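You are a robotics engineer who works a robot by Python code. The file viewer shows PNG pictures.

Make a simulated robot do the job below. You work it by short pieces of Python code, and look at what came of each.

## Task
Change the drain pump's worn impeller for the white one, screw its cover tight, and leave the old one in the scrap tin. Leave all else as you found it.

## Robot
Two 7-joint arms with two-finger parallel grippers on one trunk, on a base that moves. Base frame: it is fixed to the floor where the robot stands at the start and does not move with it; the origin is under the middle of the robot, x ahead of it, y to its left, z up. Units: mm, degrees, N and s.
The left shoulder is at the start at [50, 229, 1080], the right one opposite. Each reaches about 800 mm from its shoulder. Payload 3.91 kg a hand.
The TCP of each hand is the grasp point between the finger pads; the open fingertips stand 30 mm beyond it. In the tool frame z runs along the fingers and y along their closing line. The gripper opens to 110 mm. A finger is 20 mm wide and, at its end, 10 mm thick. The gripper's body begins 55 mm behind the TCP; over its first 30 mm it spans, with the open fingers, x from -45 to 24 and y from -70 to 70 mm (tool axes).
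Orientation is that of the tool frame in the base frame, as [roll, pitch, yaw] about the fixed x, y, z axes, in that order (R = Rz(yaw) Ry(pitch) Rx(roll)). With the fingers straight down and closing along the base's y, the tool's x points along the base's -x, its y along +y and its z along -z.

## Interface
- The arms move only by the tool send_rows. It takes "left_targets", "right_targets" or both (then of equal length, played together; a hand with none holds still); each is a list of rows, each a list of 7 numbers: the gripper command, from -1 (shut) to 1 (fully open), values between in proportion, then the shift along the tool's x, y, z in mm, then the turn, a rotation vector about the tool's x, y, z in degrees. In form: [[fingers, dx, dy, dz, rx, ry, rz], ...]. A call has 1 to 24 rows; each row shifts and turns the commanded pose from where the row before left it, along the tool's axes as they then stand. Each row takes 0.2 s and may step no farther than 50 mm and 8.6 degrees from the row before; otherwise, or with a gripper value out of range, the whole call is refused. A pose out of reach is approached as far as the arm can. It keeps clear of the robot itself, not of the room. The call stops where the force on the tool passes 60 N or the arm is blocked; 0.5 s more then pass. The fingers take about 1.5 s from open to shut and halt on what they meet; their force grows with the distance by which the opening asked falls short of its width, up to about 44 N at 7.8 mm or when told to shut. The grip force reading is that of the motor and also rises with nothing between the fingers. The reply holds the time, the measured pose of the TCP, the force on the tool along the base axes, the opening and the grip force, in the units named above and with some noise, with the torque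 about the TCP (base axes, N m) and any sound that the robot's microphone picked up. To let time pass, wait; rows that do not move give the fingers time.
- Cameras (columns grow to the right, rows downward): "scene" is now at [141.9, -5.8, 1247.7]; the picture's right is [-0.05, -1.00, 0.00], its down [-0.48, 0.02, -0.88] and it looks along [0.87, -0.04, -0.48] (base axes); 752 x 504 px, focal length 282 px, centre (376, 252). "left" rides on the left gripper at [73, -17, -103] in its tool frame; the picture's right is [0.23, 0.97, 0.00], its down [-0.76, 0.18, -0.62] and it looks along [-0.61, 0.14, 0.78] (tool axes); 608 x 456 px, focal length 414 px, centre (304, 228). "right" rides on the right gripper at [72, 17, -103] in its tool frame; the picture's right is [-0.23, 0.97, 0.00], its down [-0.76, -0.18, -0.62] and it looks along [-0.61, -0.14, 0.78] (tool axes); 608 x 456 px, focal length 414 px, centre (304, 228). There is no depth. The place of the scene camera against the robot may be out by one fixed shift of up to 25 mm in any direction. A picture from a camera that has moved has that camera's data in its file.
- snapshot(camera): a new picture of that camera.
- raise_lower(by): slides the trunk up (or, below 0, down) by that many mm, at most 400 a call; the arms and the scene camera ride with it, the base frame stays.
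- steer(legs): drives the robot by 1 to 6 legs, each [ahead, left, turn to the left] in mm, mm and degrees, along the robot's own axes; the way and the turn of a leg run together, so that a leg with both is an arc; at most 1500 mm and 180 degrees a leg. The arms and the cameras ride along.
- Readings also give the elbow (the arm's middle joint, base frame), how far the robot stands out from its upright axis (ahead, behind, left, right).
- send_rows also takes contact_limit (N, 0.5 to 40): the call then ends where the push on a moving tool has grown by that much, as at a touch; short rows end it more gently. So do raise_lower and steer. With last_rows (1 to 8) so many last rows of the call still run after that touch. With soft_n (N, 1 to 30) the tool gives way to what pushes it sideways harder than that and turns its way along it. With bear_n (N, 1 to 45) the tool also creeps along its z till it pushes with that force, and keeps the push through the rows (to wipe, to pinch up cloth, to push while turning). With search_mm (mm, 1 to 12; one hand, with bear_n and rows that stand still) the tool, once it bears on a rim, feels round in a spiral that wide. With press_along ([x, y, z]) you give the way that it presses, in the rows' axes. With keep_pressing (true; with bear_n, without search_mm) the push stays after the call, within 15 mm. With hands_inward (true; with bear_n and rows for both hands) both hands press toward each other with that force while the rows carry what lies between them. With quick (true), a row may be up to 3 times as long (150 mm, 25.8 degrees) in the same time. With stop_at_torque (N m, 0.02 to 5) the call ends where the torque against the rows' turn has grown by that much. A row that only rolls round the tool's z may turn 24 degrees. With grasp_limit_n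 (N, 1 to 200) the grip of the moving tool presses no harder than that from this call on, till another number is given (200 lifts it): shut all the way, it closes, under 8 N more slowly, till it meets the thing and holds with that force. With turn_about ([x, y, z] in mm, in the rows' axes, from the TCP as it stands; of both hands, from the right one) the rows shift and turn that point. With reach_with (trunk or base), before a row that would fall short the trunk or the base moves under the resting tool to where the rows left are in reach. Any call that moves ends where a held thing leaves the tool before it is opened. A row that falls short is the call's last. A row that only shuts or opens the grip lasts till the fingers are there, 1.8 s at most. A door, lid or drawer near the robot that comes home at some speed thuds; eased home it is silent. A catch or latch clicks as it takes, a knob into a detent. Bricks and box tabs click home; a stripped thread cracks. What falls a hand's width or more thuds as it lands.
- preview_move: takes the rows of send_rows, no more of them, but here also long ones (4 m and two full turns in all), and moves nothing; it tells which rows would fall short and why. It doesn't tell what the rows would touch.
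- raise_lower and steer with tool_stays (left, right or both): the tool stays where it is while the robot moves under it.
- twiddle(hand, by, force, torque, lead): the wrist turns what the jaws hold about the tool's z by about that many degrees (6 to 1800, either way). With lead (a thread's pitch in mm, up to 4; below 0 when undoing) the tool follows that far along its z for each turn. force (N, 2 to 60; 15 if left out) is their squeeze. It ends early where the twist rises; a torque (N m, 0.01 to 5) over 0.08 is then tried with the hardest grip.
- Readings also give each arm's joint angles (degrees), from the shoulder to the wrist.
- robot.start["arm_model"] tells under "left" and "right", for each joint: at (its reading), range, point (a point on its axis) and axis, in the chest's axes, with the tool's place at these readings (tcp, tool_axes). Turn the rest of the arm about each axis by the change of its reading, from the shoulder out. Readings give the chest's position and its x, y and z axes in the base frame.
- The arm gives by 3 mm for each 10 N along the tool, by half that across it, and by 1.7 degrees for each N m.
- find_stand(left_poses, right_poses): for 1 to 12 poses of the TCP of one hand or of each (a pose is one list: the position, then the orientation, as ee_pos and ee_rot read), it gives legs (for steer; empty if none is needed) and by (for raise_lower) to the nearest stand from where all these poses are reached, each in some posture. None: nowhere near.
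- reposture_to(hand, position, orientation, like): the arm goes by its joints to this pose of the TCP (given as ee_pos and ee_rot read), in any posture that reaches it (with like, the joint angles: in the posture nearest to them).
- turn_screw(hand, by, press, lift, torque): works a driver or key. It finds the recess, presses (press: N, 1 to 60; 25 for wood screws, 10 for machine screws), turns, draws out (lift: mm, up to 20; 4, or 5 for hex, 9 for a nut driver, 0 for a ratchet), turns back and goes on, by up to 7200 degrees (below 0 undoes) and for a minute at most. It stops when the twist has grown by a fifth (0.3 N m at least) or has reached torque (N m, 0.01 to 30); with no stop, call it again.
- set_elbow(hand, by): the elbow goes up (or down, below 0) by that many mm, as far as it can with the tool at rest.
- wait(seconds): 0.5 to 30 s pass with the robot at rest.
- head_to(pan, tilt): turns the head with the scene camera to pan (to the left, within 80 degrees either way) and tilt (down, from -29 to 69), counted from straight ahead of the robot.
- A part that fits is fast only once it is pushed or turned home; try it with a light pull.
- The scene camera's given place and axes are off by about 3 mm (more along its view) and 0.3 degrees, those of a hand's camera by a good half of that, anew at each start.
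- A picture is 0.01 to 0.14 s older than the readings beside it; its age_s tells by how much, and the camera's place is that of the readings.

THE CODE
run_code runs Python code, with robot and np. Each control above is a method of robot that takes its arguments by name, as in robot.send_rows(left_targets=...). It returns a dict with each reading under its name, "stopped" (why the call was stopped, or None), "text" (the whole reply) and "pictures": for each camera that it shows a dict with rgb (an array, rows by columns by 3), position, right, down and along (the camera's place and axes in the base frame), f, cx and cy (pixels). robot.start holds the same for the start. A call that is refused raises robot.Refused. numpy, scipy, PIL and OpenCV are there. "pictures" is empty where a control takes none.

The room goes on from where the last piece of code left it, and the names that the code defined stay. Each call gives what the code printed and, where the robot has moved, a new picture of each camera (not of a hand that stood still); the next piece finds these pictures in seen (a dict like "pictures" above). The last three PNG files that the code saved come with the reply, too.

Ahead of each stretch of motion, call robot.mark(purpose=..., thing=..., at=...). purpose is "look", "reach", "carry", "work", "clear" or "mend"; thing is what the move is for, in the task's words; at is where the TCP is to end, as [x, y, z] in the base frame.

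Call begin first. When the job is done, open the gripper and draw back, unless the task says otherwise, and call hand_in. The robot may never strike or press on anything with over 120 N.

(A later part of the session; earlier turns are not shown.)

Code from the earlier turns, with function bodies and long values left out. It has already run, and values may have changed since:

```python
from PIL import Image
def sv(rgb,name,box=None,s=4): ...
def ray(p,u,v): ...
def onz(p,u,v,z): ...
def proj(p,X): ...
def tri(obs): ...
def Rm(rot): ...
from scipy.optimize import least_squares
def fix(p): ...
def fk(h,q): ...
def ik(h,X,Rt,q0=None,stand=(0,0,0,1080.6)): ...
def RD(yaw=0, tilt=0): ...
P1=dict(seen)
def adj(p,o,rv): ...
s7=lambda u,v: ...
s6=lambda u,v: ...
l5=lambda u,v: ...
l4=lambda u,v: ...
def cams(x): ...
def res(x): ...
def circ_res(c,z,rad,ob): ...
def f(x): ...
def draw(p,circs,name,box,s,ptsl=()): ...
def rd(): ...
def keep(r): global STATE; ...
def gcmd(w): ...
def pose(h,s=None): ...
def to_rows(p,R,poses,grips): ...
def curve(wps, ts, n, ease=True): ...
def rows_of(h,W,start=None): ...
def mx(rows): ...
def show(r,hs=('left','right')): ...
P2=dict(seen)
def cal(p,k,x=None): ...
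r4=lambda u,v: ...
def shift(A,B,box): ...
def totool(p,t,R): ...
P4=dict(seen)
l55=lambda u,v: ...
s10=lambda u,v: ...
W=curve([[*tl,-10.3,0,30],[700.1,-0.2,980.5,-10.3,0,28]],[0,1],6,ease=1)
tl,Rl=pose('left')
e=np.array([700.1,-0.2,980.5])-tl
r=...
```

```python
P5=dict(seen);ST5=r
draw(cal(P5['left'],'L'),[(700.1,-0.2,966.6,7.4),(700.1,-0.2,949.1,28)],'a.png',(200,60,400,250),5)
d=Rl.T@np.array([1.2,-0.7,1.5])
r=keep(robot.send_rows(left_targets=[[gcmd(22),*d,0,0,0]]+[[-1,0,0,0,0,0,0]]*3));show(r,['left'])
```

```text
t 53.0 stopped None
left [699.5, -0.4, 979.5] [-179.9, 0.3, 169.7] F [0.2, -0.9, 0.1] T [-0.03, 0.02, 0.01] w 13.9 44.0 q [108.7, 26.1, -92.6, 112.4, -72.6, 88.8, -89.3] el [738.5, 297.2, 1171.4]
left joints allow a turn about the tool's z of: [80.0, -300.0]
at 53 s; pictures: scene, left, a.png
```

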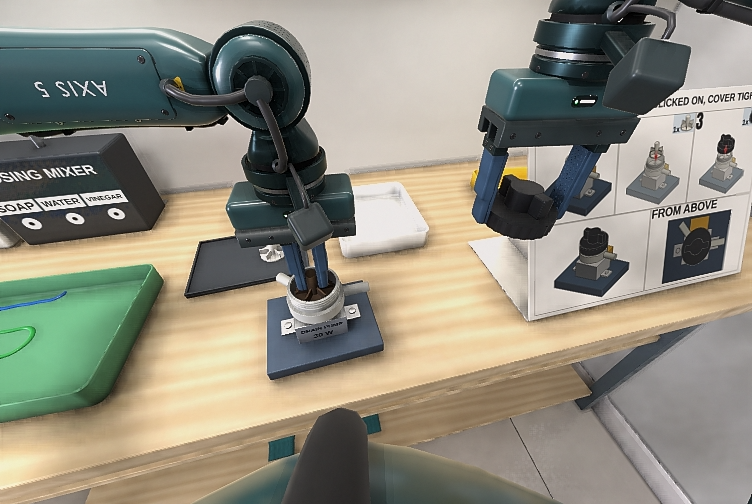

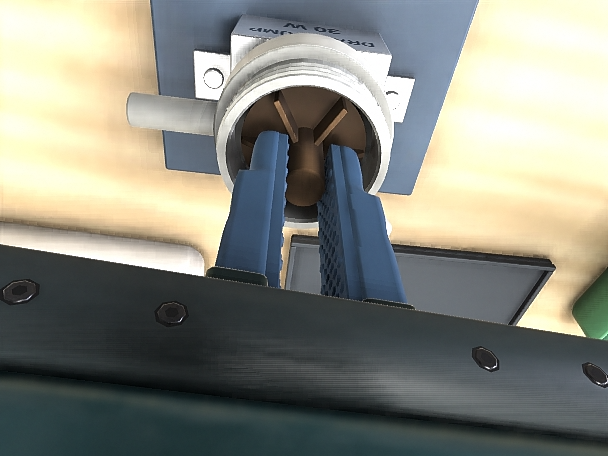

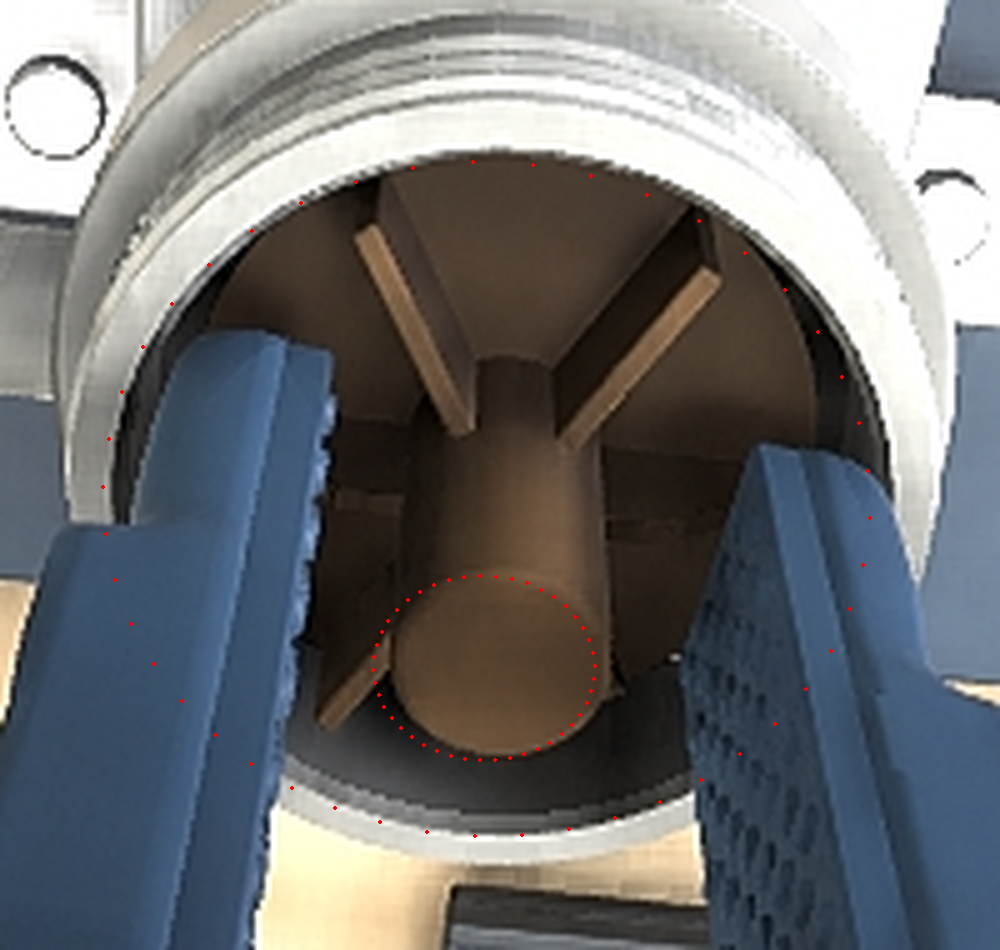

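```python
P6=dict(seen);ST6=r
robot.mark(purpose="work",thing="worn impeller",at=[699.5,-0.4,1004])
r=keep(robot.send_rows(left_targets=[[-1,0,0,-3,0,0,0]]*5+[[-1,0,0,-5,0,0,0]]*2,contact_limit=35));show(r)
```

```text
t 54.8 stopped None
left [699.7, -1.8, 1006.6] [180.0, 0.3, 169.7] F [-0.1, 0.0, 0.2] T [-0.02, -0.01, -0.01] w 13.9 43.8 q [111.5, 25.6, -91.2, 110.6, -69.2, 90.8, -90.2] el [733.9, 297.6, 1185.1]
right [637.8, -220.7, 1067.2] [179.7, 0.0, 165.0] F [0.9, 0.8, -0.6] T [0.02, 0.02, -0.01] w 70.9 43.9 q [113.7, 48.2, -82.7, 115.1, -64.3, 104.9, -108.8] el [460.4, -450.2, 1172.8]
left joints allow a turn about the tool's z of: [80.0, -300.0]
heard: pop
at 55 s; pictures: scene, left
```

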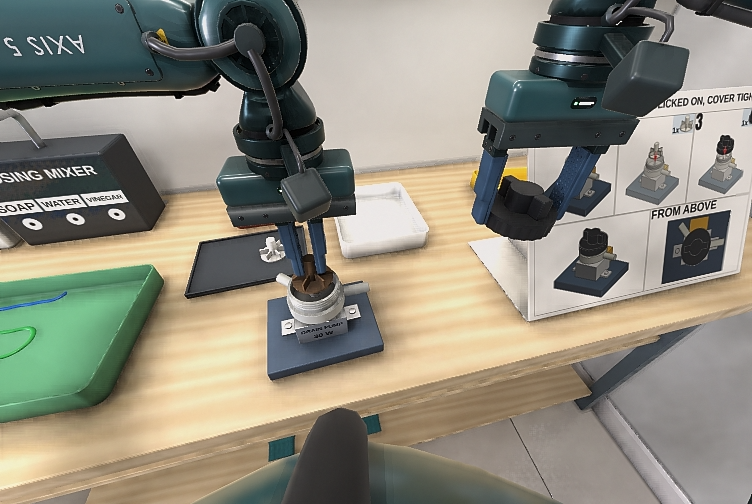

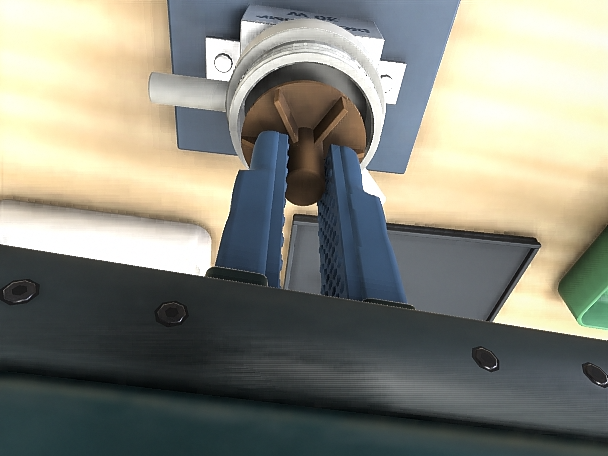

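```python
tl,Rl=pose('left')
W=curve([[*tl,-10.3,0,0],[702,-1,1028,-10.3,0,0],[860,25,1025,-13,6,0],[1020,48,960,-15,12,0]],[0,.2,.6,1],15,ease=1)
b=rows_of('left',W);print(mx(b))
pv=robot.preview_move(left_targets=b+[[-1,-10,0,48,0,0,0]])['text'];print(pv)
if pv.startswith('every row'):
    robot.mark(purpose="carry",thing="worn impeller",at=[1020,48,960])
    r=keep(robot.send_rows(left_targets=b));show(r,['left'])
```

```text
(np.float64(54.5), np.float64(2.3))
every row is in reach
Traceback (most recent call last):
  File "code40", line 8, in <module>
    r=keep(robot.send_rows(left_targets=b));show(r,['left'])
           ~~~~~~~~~~~~~~~^^^^^^^^^^^^^^^^
Refused: row 8 steps farther than a row can; nothing moved
at 55 s; pictures: scene
```

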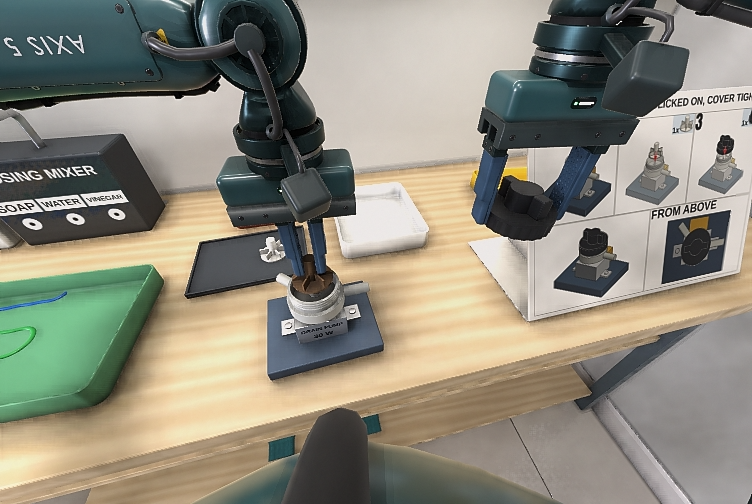

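```python
def auto(h,wps,ts,n0,ease=1,lim=(42,8.4)):
    for n in range(n0,25):
        rows=rows_of(h,curve(wps,ts,n,ease));m=mx(rows)
        if m[0]<=lim[0] and m[1]<=lim[1]: return rows
    raise ValueError(m)
b=auto('left',[[*tl,-10.3,0,0],[702,-1,1028,-10.3,0,0],[860,25,1025,-13,6,0],[1020,48,960,-15,12,0]],[0,.17,.58,1],14,ease=.7);print(len(b),mx(b))
robot.mark(purpose="carry",thing="worn impeller",at=[1020,48,960])
r=keep(robot.send_rows(left_targets=b));show(r,['left'])
```

```text
17 (np.float64(41.3), np.float64(1.7))
t 58.7 stopped None
left [1021.1, 51.3, 960.0] [-180.0, 11.8, 164.9] F [-0.2, 0.4, -0.5] T [-0.01, -0.02, -0.03] w 13.9 43.4 q [98.4, 18.1, -95.1, 46.3, -88.1, 83.4, -151.6] el [751.9, 253.9, 1124.8]
left joints allow a turn about the tool's z of: [20.0, -320.0]
at 59 s; pictures: scene, left
```

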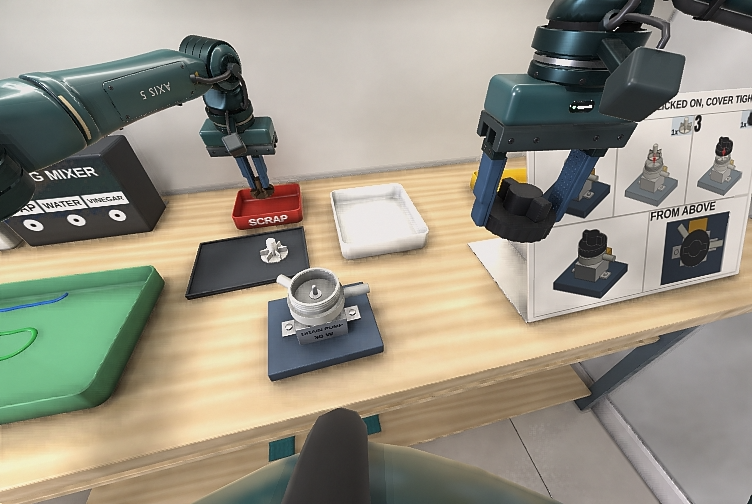

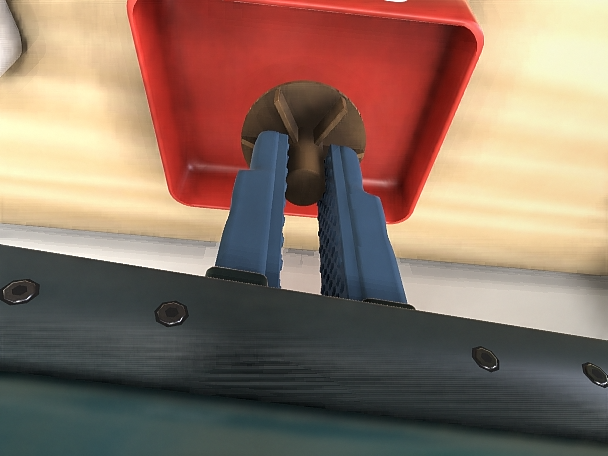

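```python
P7=dict(seen)
pL=cal(P7['left'],'L')
for u in [(128,5),(478,25),(410,222),(172,205)]: print(np.round(onz(pL,*u,888)))
sv(P7['scene']['rgb'],'a.png',(270,250,360,335),11)
print(robot.preview_move(left_targets=rows_of('left',[[1023,49,908,-15,10,0]]))['text'])
```

```text
[988. -16. 888.]
[997. 113. 888.]
[1108.  105.  888.]
[1095.  -30.  888.]
every row is in reach
at 59 s; pictures: scene, a.png
```

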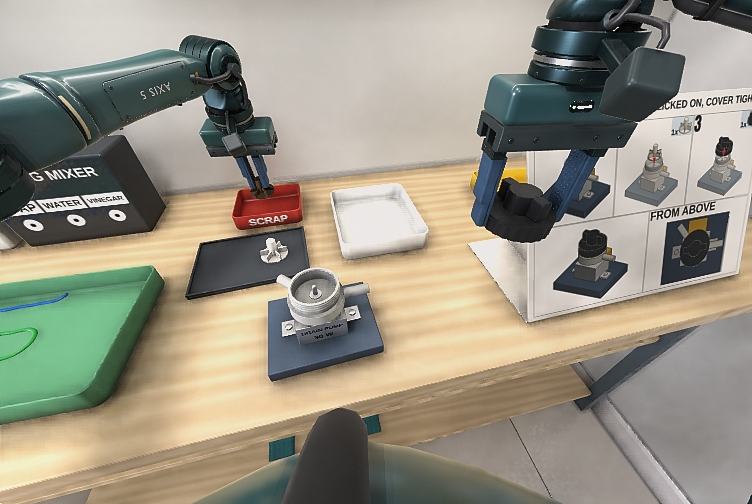

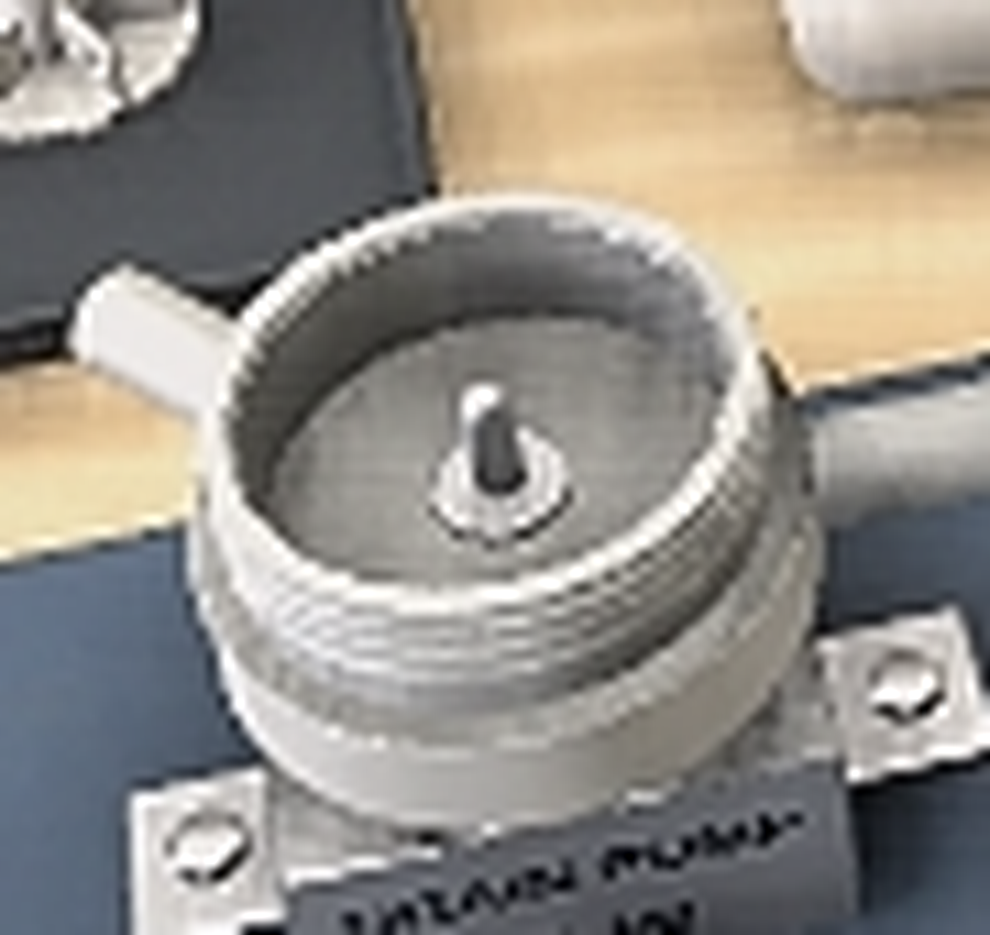

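```python
tl,Rl=pose('left')
b=auto('left',[[*tl,-15.1,11.8,0],[1026,49,919,-15,10,0]],[0,1],4,ease=.7)
robot.mark(purpose="carry",thing="worn impeller",at=[1026,49,909])
r=keep(robot.send_rows(left_targets=b));show(r,['left'])
tl,Rl=pose('left');d=Rl.T@np.array([0,0,-3.])
r=keep(robot.send_rows(left_targets=[[-1,*d,0,0,0]]*6,contact_limit=3));show(r,['left'])
```

```text
t 60.0 stopped None
left [1025.3, 48.0, 917.4] [-180.0, 10.2, 165.4] F [-0.3, -0.4, 0.3] T [-0.02, -0.01, 0.0] w 13.9 44.3 q [94.3, 16.1, -95.7, 42.8, -88.6, 80.8, -152.7] el [757.7, 242.8, 1104.0]
left joints allow a turn about the tool's z of: [10.0, -320.0]
t 61.8 stopped stopped in row 6 (left hand): the force on the tool changed by as much as was asked; the commanded pose now lies on the row's line, as far along as the tool got
left [1026.1, 47.9, 902.9] [-180.0, 10.2, 165.4] F [-1.2, -0.1, 0.3] T [0.03, 0.0, 0.01] w 13.9 44.1 q [92.9, 15.4, -95.9, 41.4, -88.9, 79.5, -153.2] el [755.7, 238.0, 1094.4]
left joints allow a turn about the tool's z of: [10.0, -320.0]
stopped in row 6 (left hand): the force on the tool changed by as much as was asked; the commanded pose now lies on the row's line, as far along as the tool got
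at 62 s; pictures: scene, left
```

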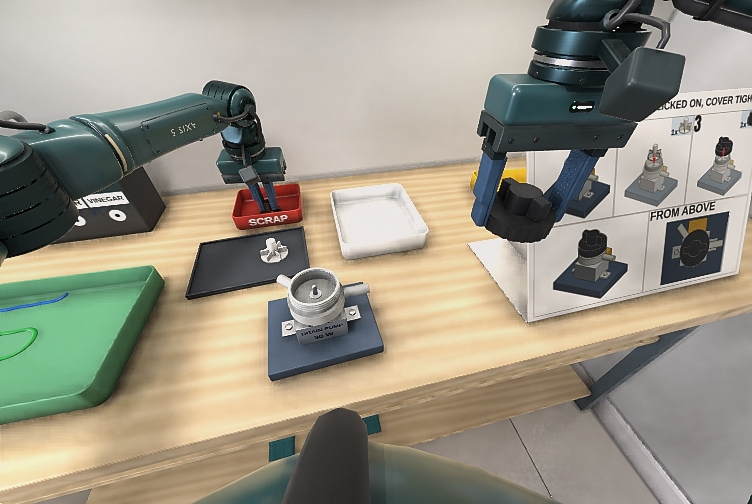

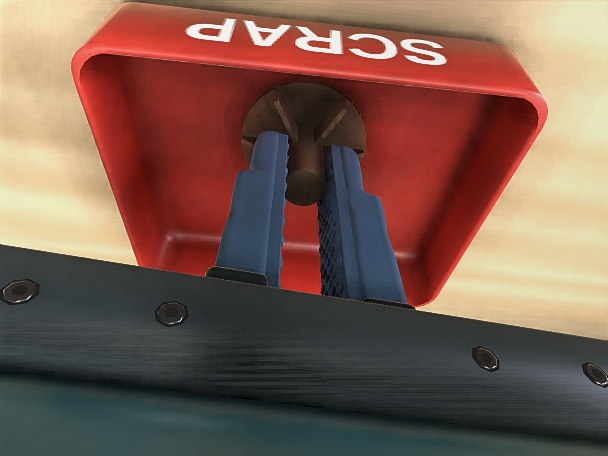

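```python
robot.mark(purpose="clear",thing="worn impeller",at=[1022,48,945])
r=keep(robot.send_rows(left_targets=[[gcmd(32),0,0,0,0,0,0]]));
tl,Rl=pose('left')
b=auto('left',[[*tl,-14.6,10.2,32],[1021,48,942,-14,9,32],[960,50,958,-12,4,32],[890,52.5,945,-10,0,32]],[0,.33,.66,1],11,ease=.7);print(len(b),mx(b))
robot.mark(purpose="reach",thing="white impeller",at=[890,52.5,945])
r=keep(robot.send_rows(left_targets=b));show(r,['left'])
```

```text
11 (np.float64(28.9), np.float64(2.4))
t 64.9 stopped None
left [889.9, 53.8, 946.3] [179.8, 0.0, 169.8] F [-0.1, -0.4, 0.3] T [-0.01, 0.01, -0.03] w 31.8 0.1 q [98.7, 29.8, -93.7, 79.9, -82.8, 92.2, -125.1] el [747.2, 314.7, 1122.5]
left joints allow a turn about the tool's z of: [40.0, -300.0]
at 65 s; pictures: scene, left
```

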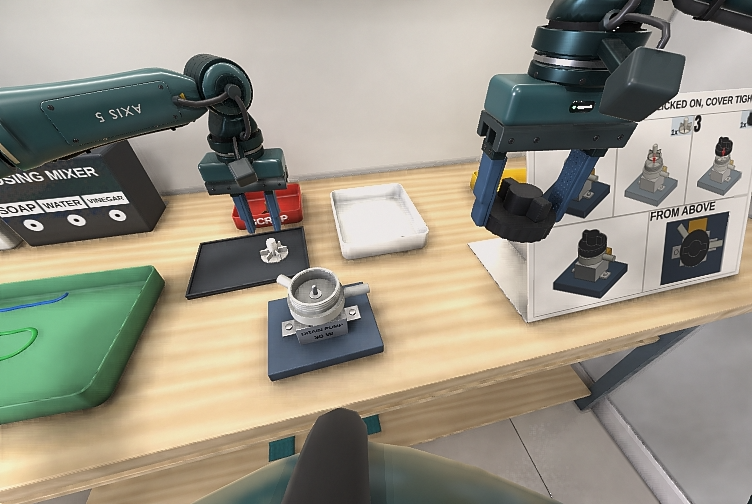

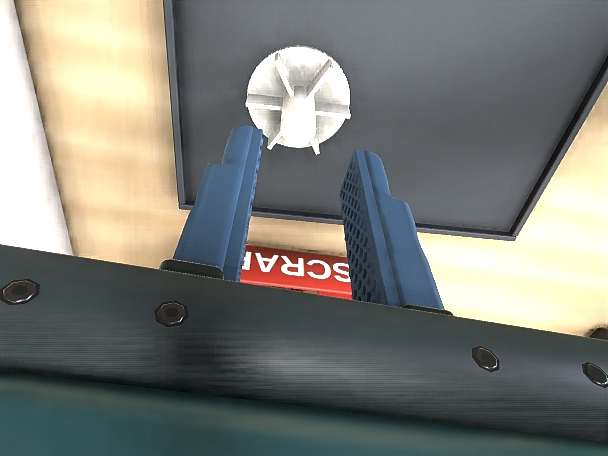

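```python
P8=dict(seen);ST8=r
g=np.clip((P8['left']['rgb']/255.)**2.5*255,0,255).astype(np.uint8)
sv(g,'a.png',(230,30,370,170),8)
g=np.clip((P1['left']['rgb']/255.)**2.5*255,0,255).astype(np.uint8)
sv(g,'b.png',(205,155,285,225),12)
```

```text
at 65 s; pictures: a.png, b.png
```

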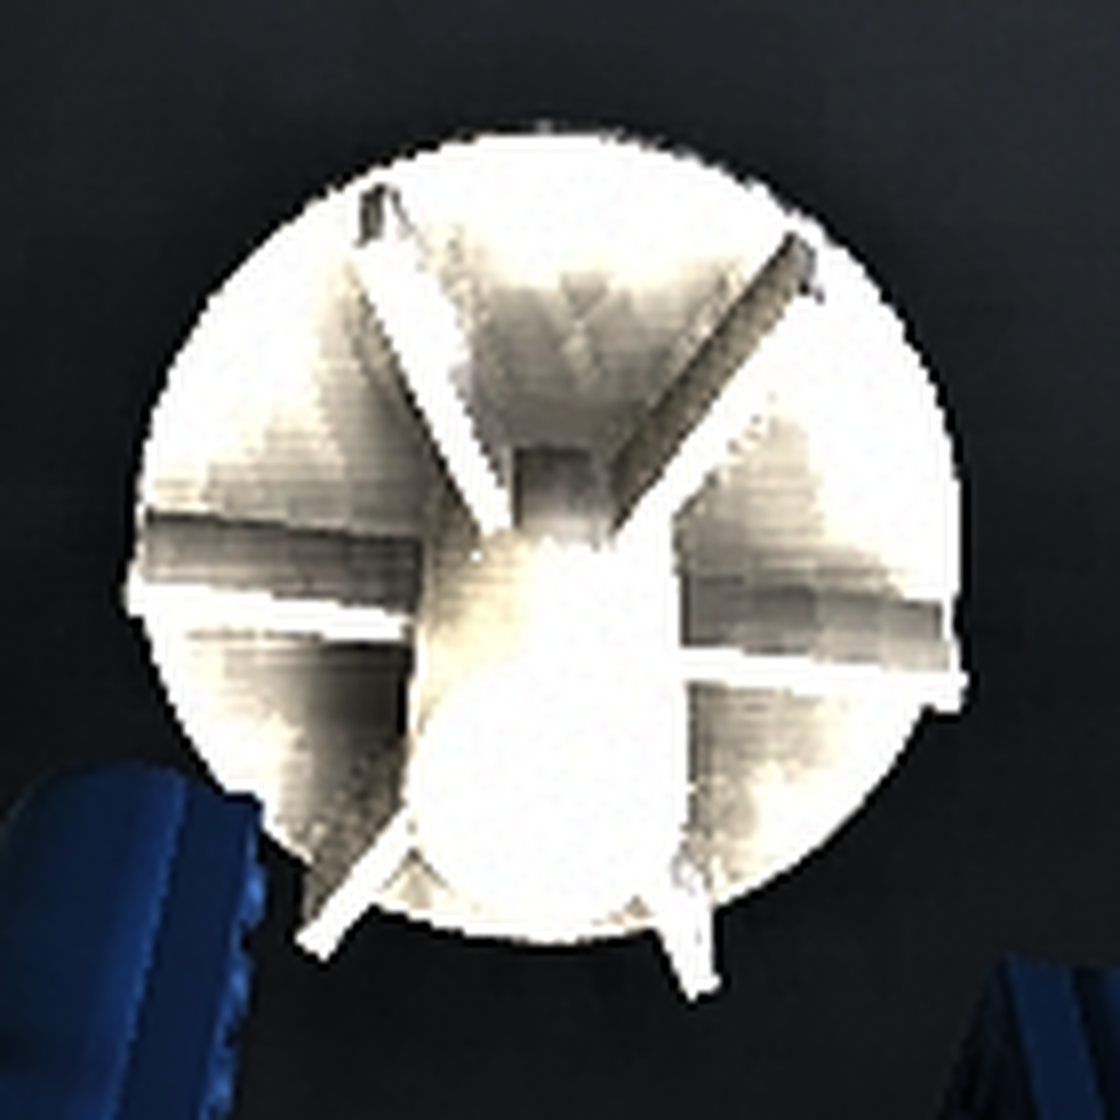

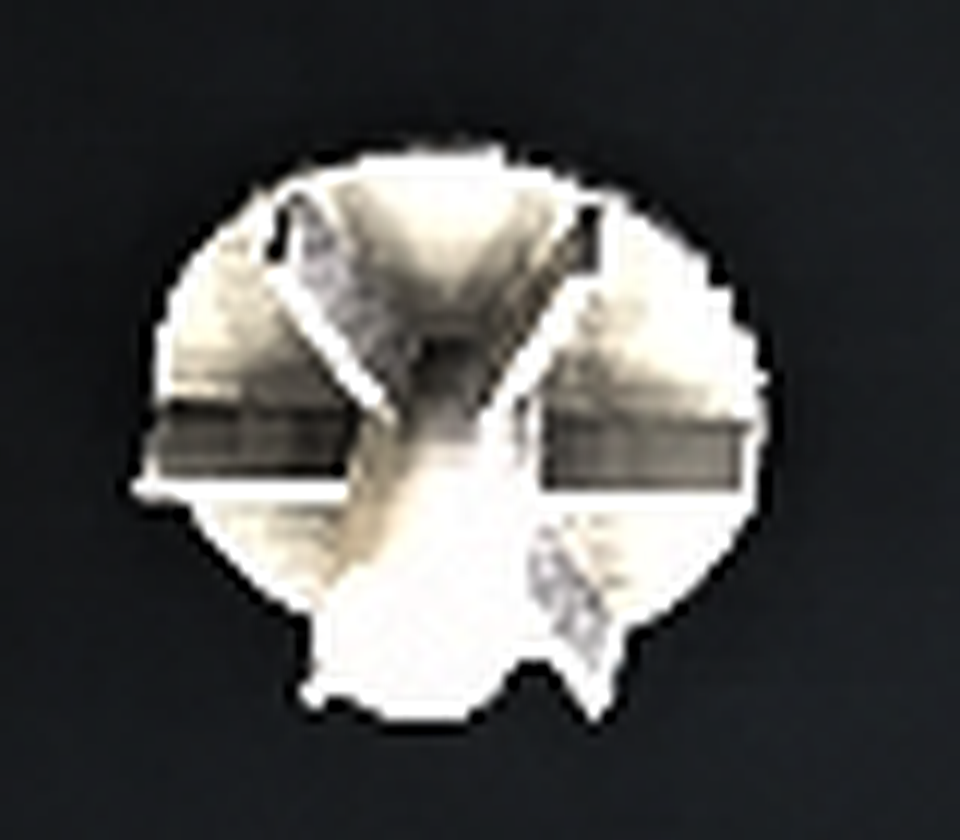

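```python
pA=cal(P8['left'],'L');pB=cal(P1['left'],'L');pC=cal(P2['left'],'L')
a8=lambda u,v:(230+u/8,30+v/8);b12=lambda u,v:(205+u/12,155+v/12)
T=[]
for ua,ub,uc in [((126,596),(135,487),(277,849)),((966,692),(757,505),None),((312,950),(308,700),None),((703,993),(600,718),(457,922))]:
    ob=[(pA,*a8(*ua)),(pB,*b12(*ub))]+([(pC,uc[0]/4,uc[1]/4)] if uc else [])
    X,e=tri(ob);T.append(X);print(np.round(X,1),e)
print('centre',(T[0]+T[1])/2,np.linalg.norm(T[0]-T[1]))
disc=[(pA,a8(*u)) for u in [(136,520),(550,130),(962,520),(550,942),(250,245),(870,270),(200,765),(850,820)]]+[(pB,b12(*u)) for u in [(152,385),(450,150),(768,400),(240,565),(690,585)]]
q=least_squares(lambda x:circ_res(x[:2],x[2],x[3],disc),[890,52,858,25]);print('disc',np.round(q.x,1),np.round(q.fun,1))
c=q.x[:2]
stemw=[(pA,a8(*u)) for u in [(408,800),(690,800),(550,925),(430,872),(640,897),(445,700)]]
q2=least_squares(lambda x:circ_res(c,x[0],7.5,stemw),[890]);print('stem z',q2.x,np.round(q2.fun,1))
draw(pA,[(c[0],c[1],q2.x[0],7.5),(*q.x[:3],q.x[3])],'a.png',(230,30,370,170),8)
# old impeller, seated
pD=cal(P4['left'],'L')
od=[(pD,l55(*u)) for u in [(232,540),(778,560),(500,808),(280,385),(740,410),(680,745)]]
q3=least_squares(lambda x:circ_res(np.array([700.1,-.2]),x[0],x[1],od),[932,25]);print('old disc',q3.x,np.round(q3.fun,1))
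```

```text
[892.   26.2 864.7] [array([ 0.5, -0.8]), array([-0.5,  0.2]), array([0.4, 0.2])]
[897.5  75.9 861.4] [array([0.2, 0.2]), array([-0.1, -0.1])]
[917.3  36.3 859.5] [array([-0.1, -0.2]), array([0. , 0.1])]
[915.8  61.2 864.9] [array([ 0.1, -1.2]), array([-0.4, -0.2]), array([0.5, 0.8])]
centre [894.70637818  51.06505871 863.05271702] 50.086893814628226
disc [895.2  50.7 850.2  25.6] [ 0.1  0.1 -0.1  0.2  0.4  0.4  0.6  0.3 -0.5 -0.6  0.1 -0.5 -0.6]
stem z [883.27016151] [ 0.1  0.2 -0.   0.3  0.1  0.5]
old disc [935.52586715  24.48979109] [ 0.1 -0.   0.1  0.3 -0.3 -0.1]
at 65 s; pictures: a.png
```

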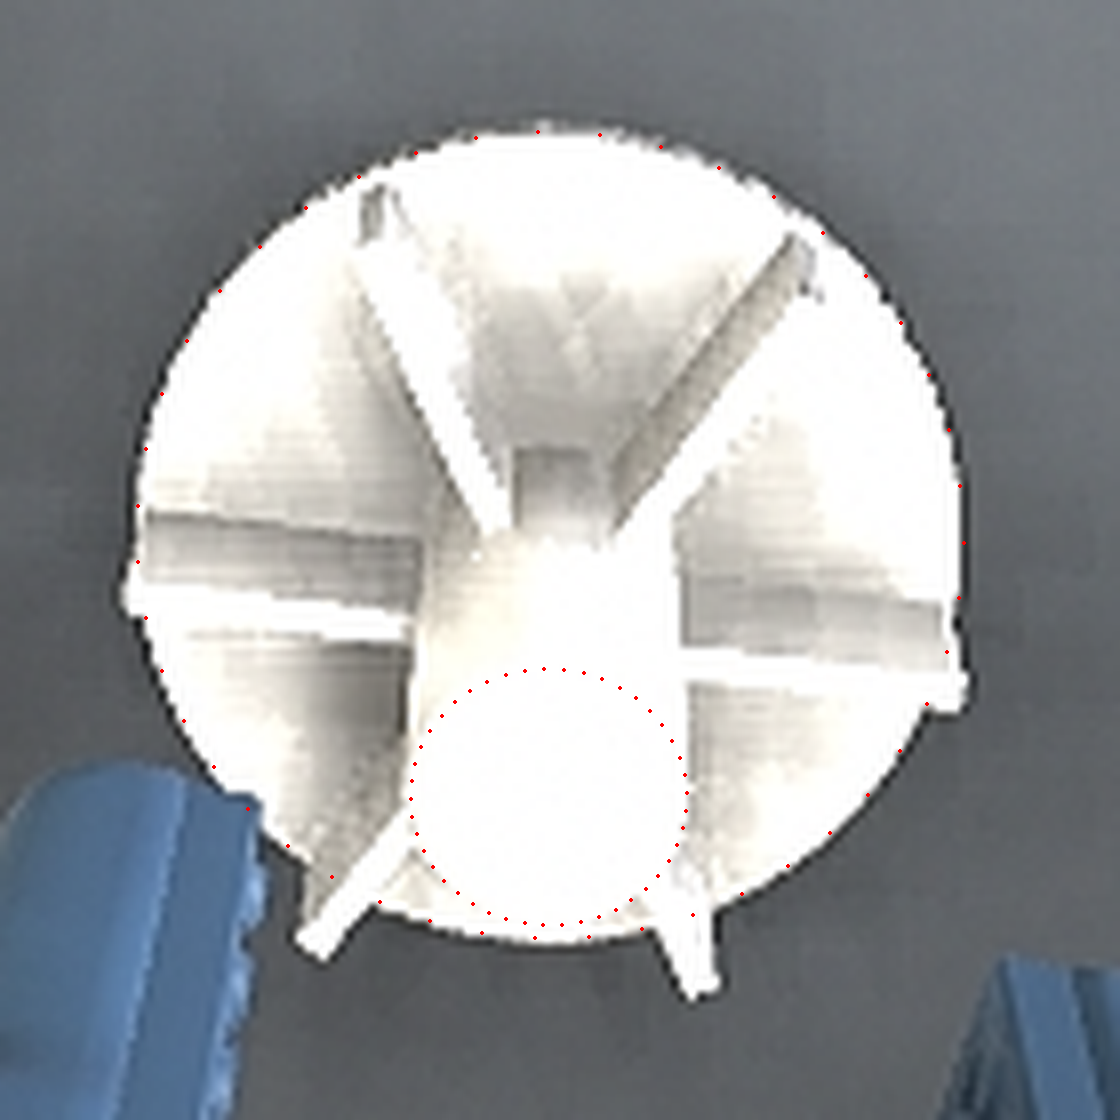

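```python
tl,Rl=pose('left')
b=auto('left',[[*tl,-10.2,0,32],[893,50.7,901.5,-10.2,0,27]],[0,1],6,ease=1)
robot.mark(purpose="reach",thing="white impeller",at=[893,50.7,901.5])
r=keep(robot.send_rows(left_targets=b));show(r,['left'])
```

```text
t 66.4 stopped None
left [893.6, 50.6, 899.7] [-179.8, -0.2, 169.7] F [0.5, 0.0, -0.5] T [-0.02, -0.01, 0.0] w 28.3 0.0 q [94.2, 29.6, -95.1, 79.5, -85.5, 87.6, -125.4] el [751.2, 313.7, 1099.1]
left joints allow a turn about the tool's z of: [40.0, -300.0]
at 66 s; pictures: scene, left
```

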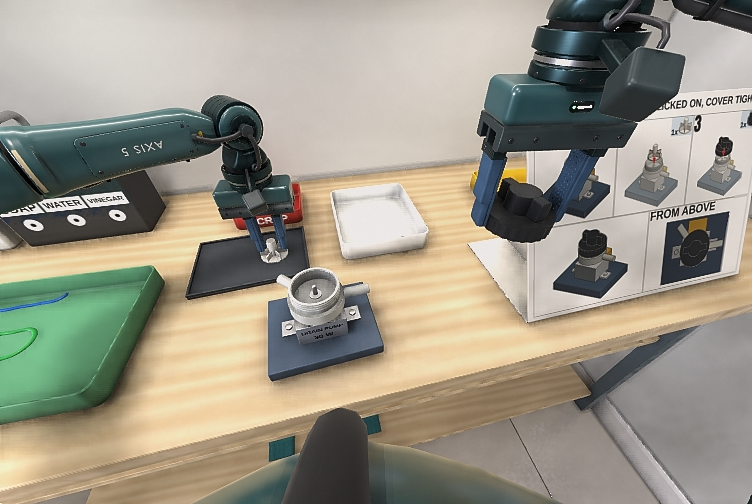

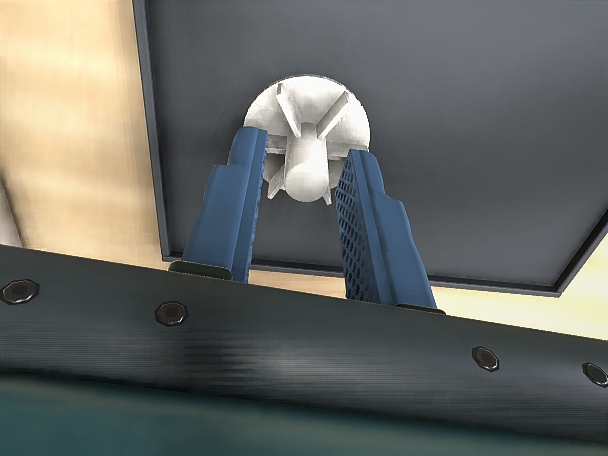

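```python
r=keep(robot.send_rows(left_targets=[[-1,0,0,0,0,0,0]]*2));show(r,['left'])
if 12<r['left_grip_width']<16:
    tl,Rl=pose('left')
    b=auto('left',[[*tl,-10.3,0,0],[888,50,945,-10.3,0,0],[825,32,1010,-10.3,0,0],[735,7,1024,-10.3,0,0]],[0,.28,.62,1],13,ease=.8);print(len(b),mx(b))
    robot.mark(purpose="carry",thing="white impeller",at=[735,7,1024])
    r=keep(robot.send_rows(left_targets=b));show(r,['left'])
```

```text
t 67.4 stopped None
left [893.6, 50.6, 899.7] [-179.8, -0.2, 169.7] F [-0.3, -0.3, 0.0] T [-0.01, 0.01, -0.03] w 14.0 43.8 q [94.2, 29.6, -95.1, 79.5, -85.5, 87.6, -125.4] el [751.2, 313.7, 1099.1]
left joints allow a turn about the tool's z of: [40.0, -300.0]
13 (np.float64(35.3), np.float64(0.3))
t 70.4 stopped None
left [734.0, 6.5, 1024.0] [179.9, 0.2, 169.7] F [-0.6, 0.5, 0.2] T [0.0, 0.02, 0.02] w 14.0 44.2 q [109.4, 27.1, -87.9, 104.4, -70.6, 96.2, -96.3] el [733.0, 303.7, 1177.6]
left joints allow a turn about the tool's z of: [80.0, -300.0]
at 70 s; pictures: scene, left
```

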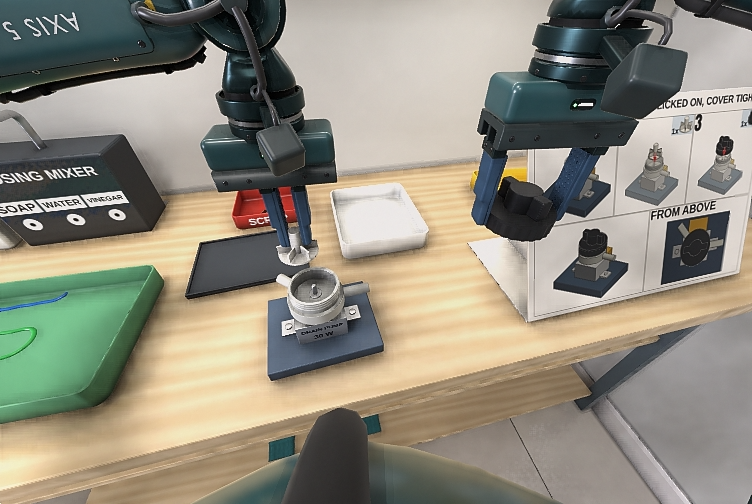

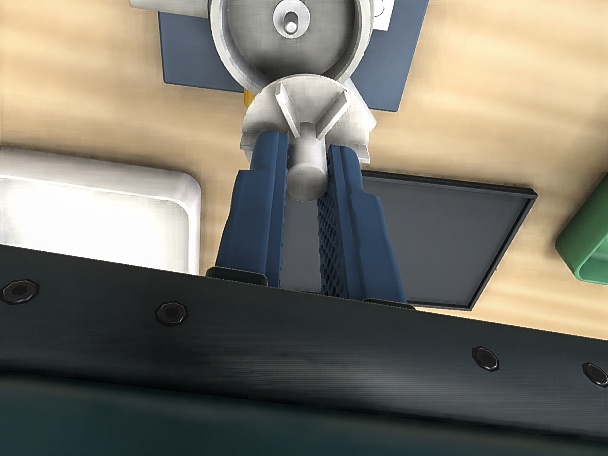

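```python
P9=dict(seen);ST9=r
sv(P9['left']['rgb'],'a.png',(255,0,330,55),14)
A=Image.fromarray(P9['left']['rgb']).crop((230,60,390,220)).resize((960,960),Image.LANCZOS)
B=Image.fromarray(np.clip((P7['left']['rgb']/255.)**.6*255,0,255).astype(np.uint8)).crop((230,60,390,220)).resize((960,960),Image.LANCZOS)
A.save('b.png');B.save('c.png')
```

```text
at 70 s; pictures: a.png, b.png, c.png
```

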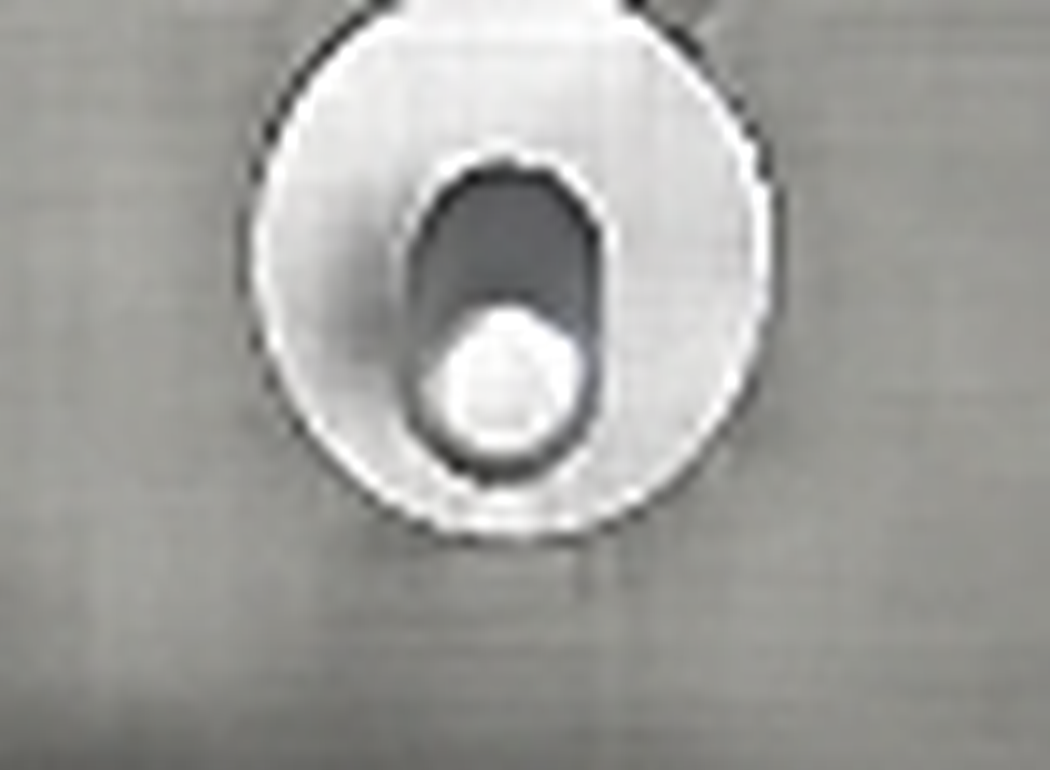

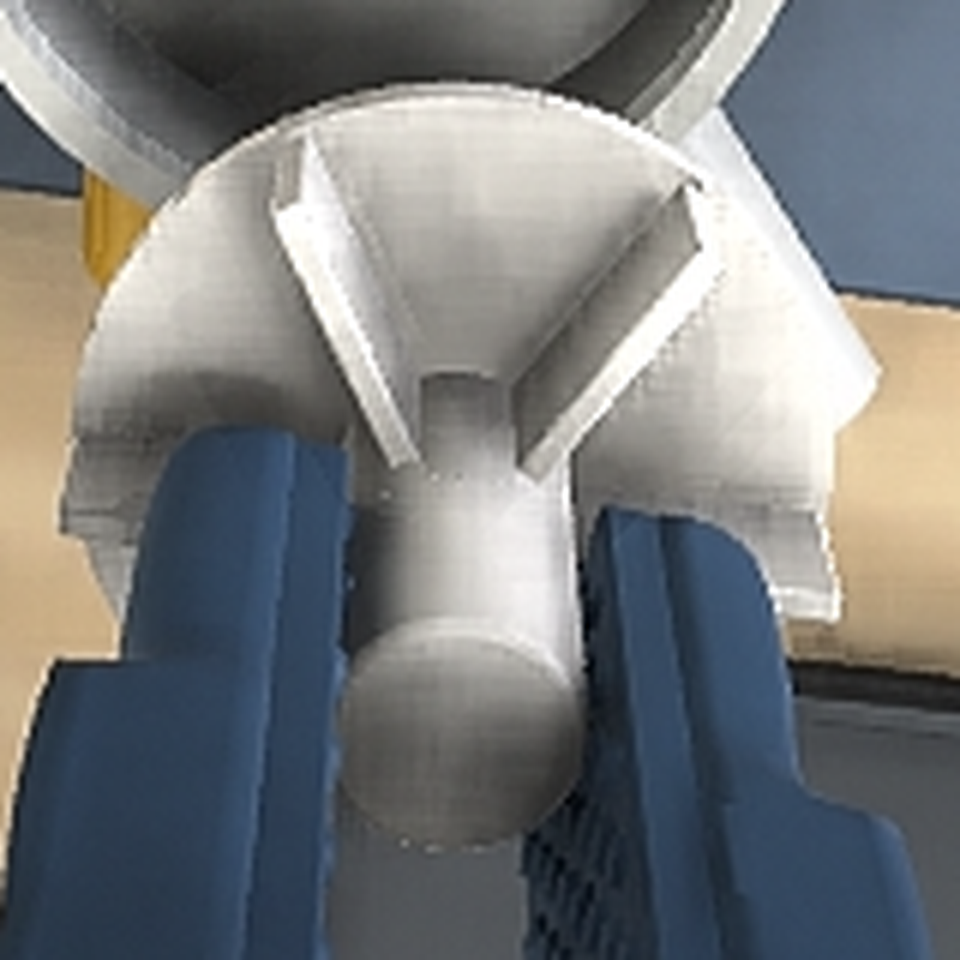

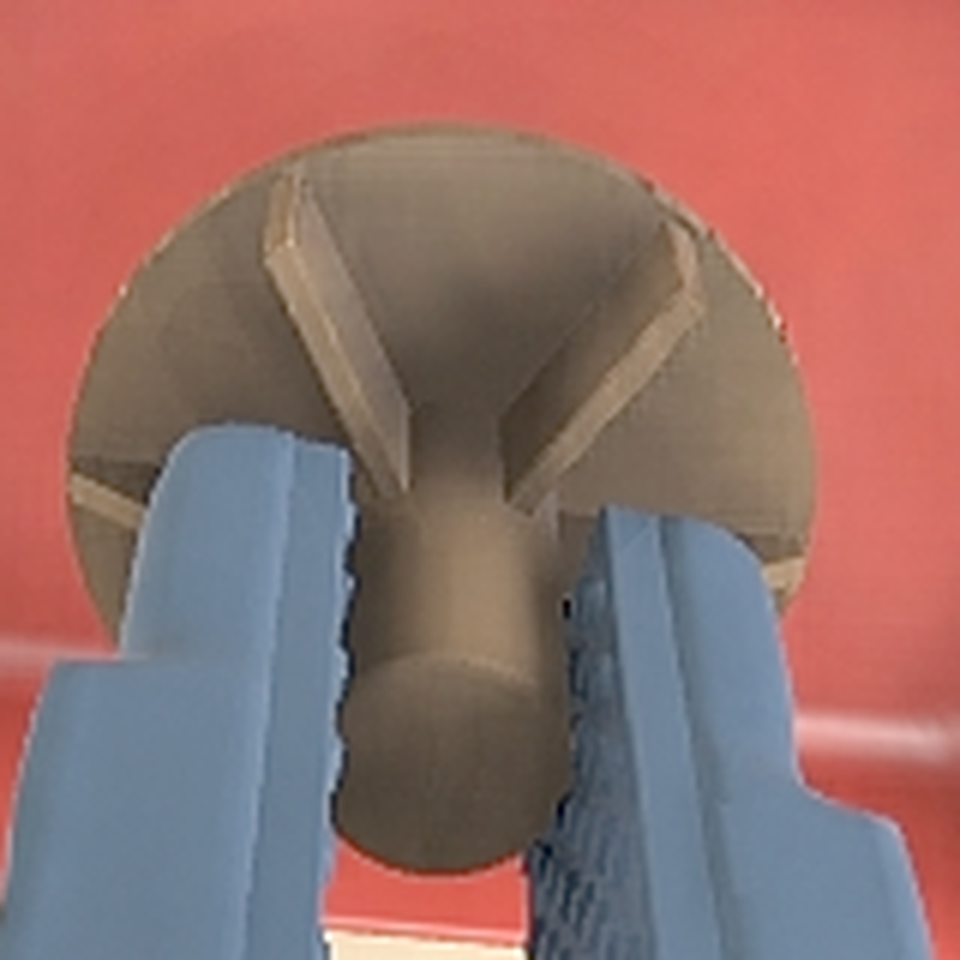

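```python
nomL=dict(position=np.array([73,-17.4,-103.6]),right=np.array([0.228,0.9737,0]),down=np.array([-0.7615,0.1783,-0.6232]),along=np.array([-0.6068,0.1421,0.7821]),f=413.8,cx=304,cy=228)
ptL=cal(nomL,'L')
c6=lambda u,v:(230+u/6,60+v/6)
def inhand(disc,stem):
    d=[(ptL,c6(*u)) for u in disc];s=[(ptL,c6(*u)) for u in stem]
    q=least_squares(lambda x:np.r_[circ_res(x[:2],x[2]+31.5,24.5,d),circ_res(x[:2],x[2],7.4,s)],[0,0,13]);print(np.round(q.x,2),np.round(q.fun,1));return q.x
o=inhand([(66,490),(110,305),(250,175),(450,123),(650,182),(780,330),(818,500)],[(445,655),(450,877),(335,790),(380,672),(520,678),(370,852),(520,850)])
w=inhand([(73,440),(120,272),(260,135),(455,83),(640,130),(700,180),(833,450)],[(460,622),(455,848),(340,735),(585,735),(390,640),(535,643),(380,822),(535,820)])
pL=cal(P9['left'],'L');a14=lambda u,v:(255+u/14,v/14)
wash=[(pL,a14(*u)) for u in [(245,265),(780,265),(510,545),(320,465),(705,460),(320,65),(700,65)]]
for z in (930,932,934):
    q=least_squares(lambda x:circ_res(x[:2],z,x[2],wash),[700,0,9]);print(z,np.round(q.x,1))
for z in (944,946,948): print(z,np.round(onz(pL,*a14(502,388),z),1))
print('neck');
nk=[(pL,u) for u in [(222,20),(360,20),(235,60),(345,62)]]
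draw(pL,[(700.1,-0.2,949.1,28),(700.1,-0.2,946,3),(700.1,-0.2,932.5,9)],'a.png',(200,0,390,110),6)
```

```text
[ 1.29  0.13 13.28] [ 0.2  0.3  0.1  0.3  0.1 -0.4 -0.1 -0.3  0.1 -1.  -0.4 -0.4 -0.2 -0.3]
[ 3.78  0.23 12.66] [ 0.1  0.1  0.3  0.4  0.2 -0.4 -0.2 -0.3  0.1 -1.  -0.4 -0.4 -0.3 -0.2
 -0.3]
930 [700.1   0.    8.2]
932 [6.997e+02 1.000e-01 8.100e+00]
934 [6.993e+02 1.000e-01 8.000e+00]
944 [7.003e+02 1.000e-01 9.440e+02]
946 [6.999e+02 1.000e-01 9.460e+02]
948 [6.994e+02 2.000e-01 9.480e+02]
neck
at 70 s; pictures: a.png
```

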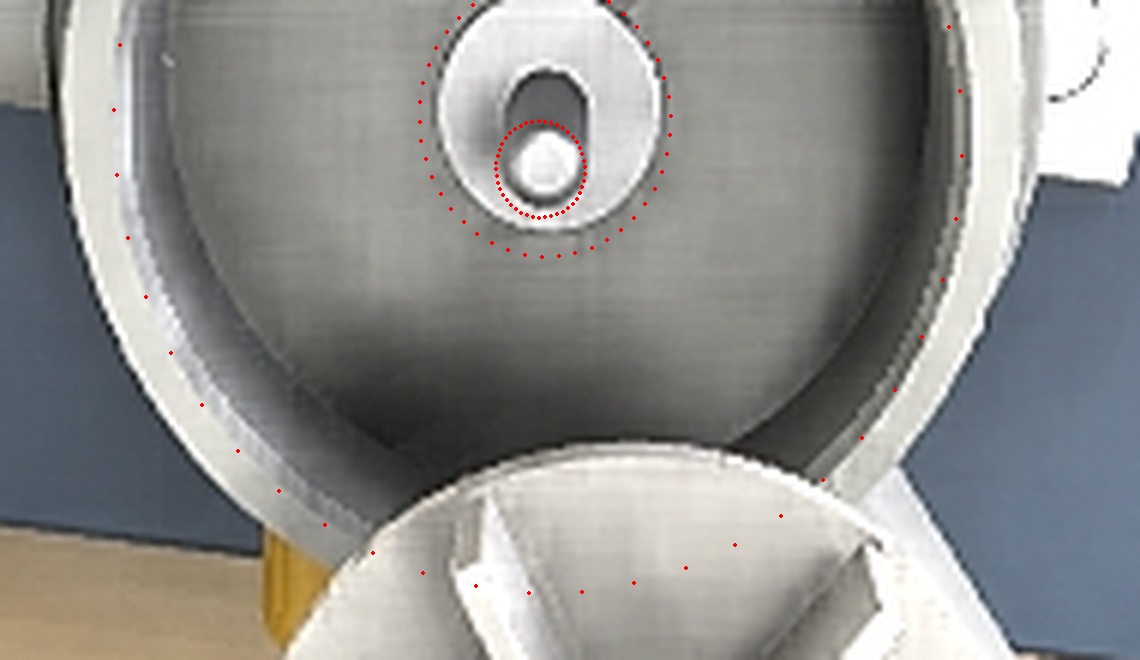

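```python
tl,Rl=pose('left')
b=auto('left',[[*tl,-10.3,0,0],[708,0.6,1015,-10.3,0,0],[701.9,-0.6,1000,-10.3,0,0]],[0,.55,1],7,ease=.9)
robot.mark(purpose="carry",thing="white impeller",at=[701.9,-0.6,1000])
r=keep(robot.send_rows(left_targets=b));show(r,['left'])
```

```text
t 72.3 stopped None
left [702.3, -0.0, 1000.4] [-180.0, 0.1, 169.7] F [0.2, 0.2, -0.2] T [0.03, 0.0, 0.03] w 14.0 43.7 q [107.7, 25.8, -88.4, 110.9, -71.9, 92.9, -89.3] el [737.4, 299.3, 1167.8]
left joints allow a turn about the tool's z of: [80.0, -300.0]
at 72 s; pictures: scene, left
```

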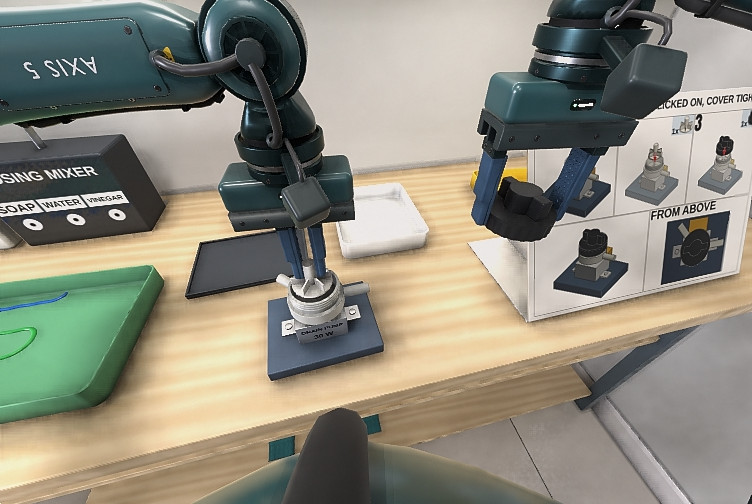

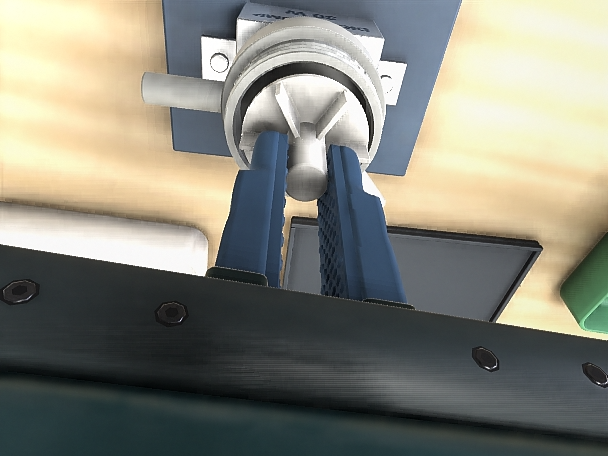

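```python
P10=dict(seen)
sv(P10['left']['rgb'],'a.png',(210,30,400,200),6.5)
sv(P6['left']['rgb'],'b.png',(210,60,400,230),6.5)
```

```text
at 72 s; pictures: a.png, b.png
```

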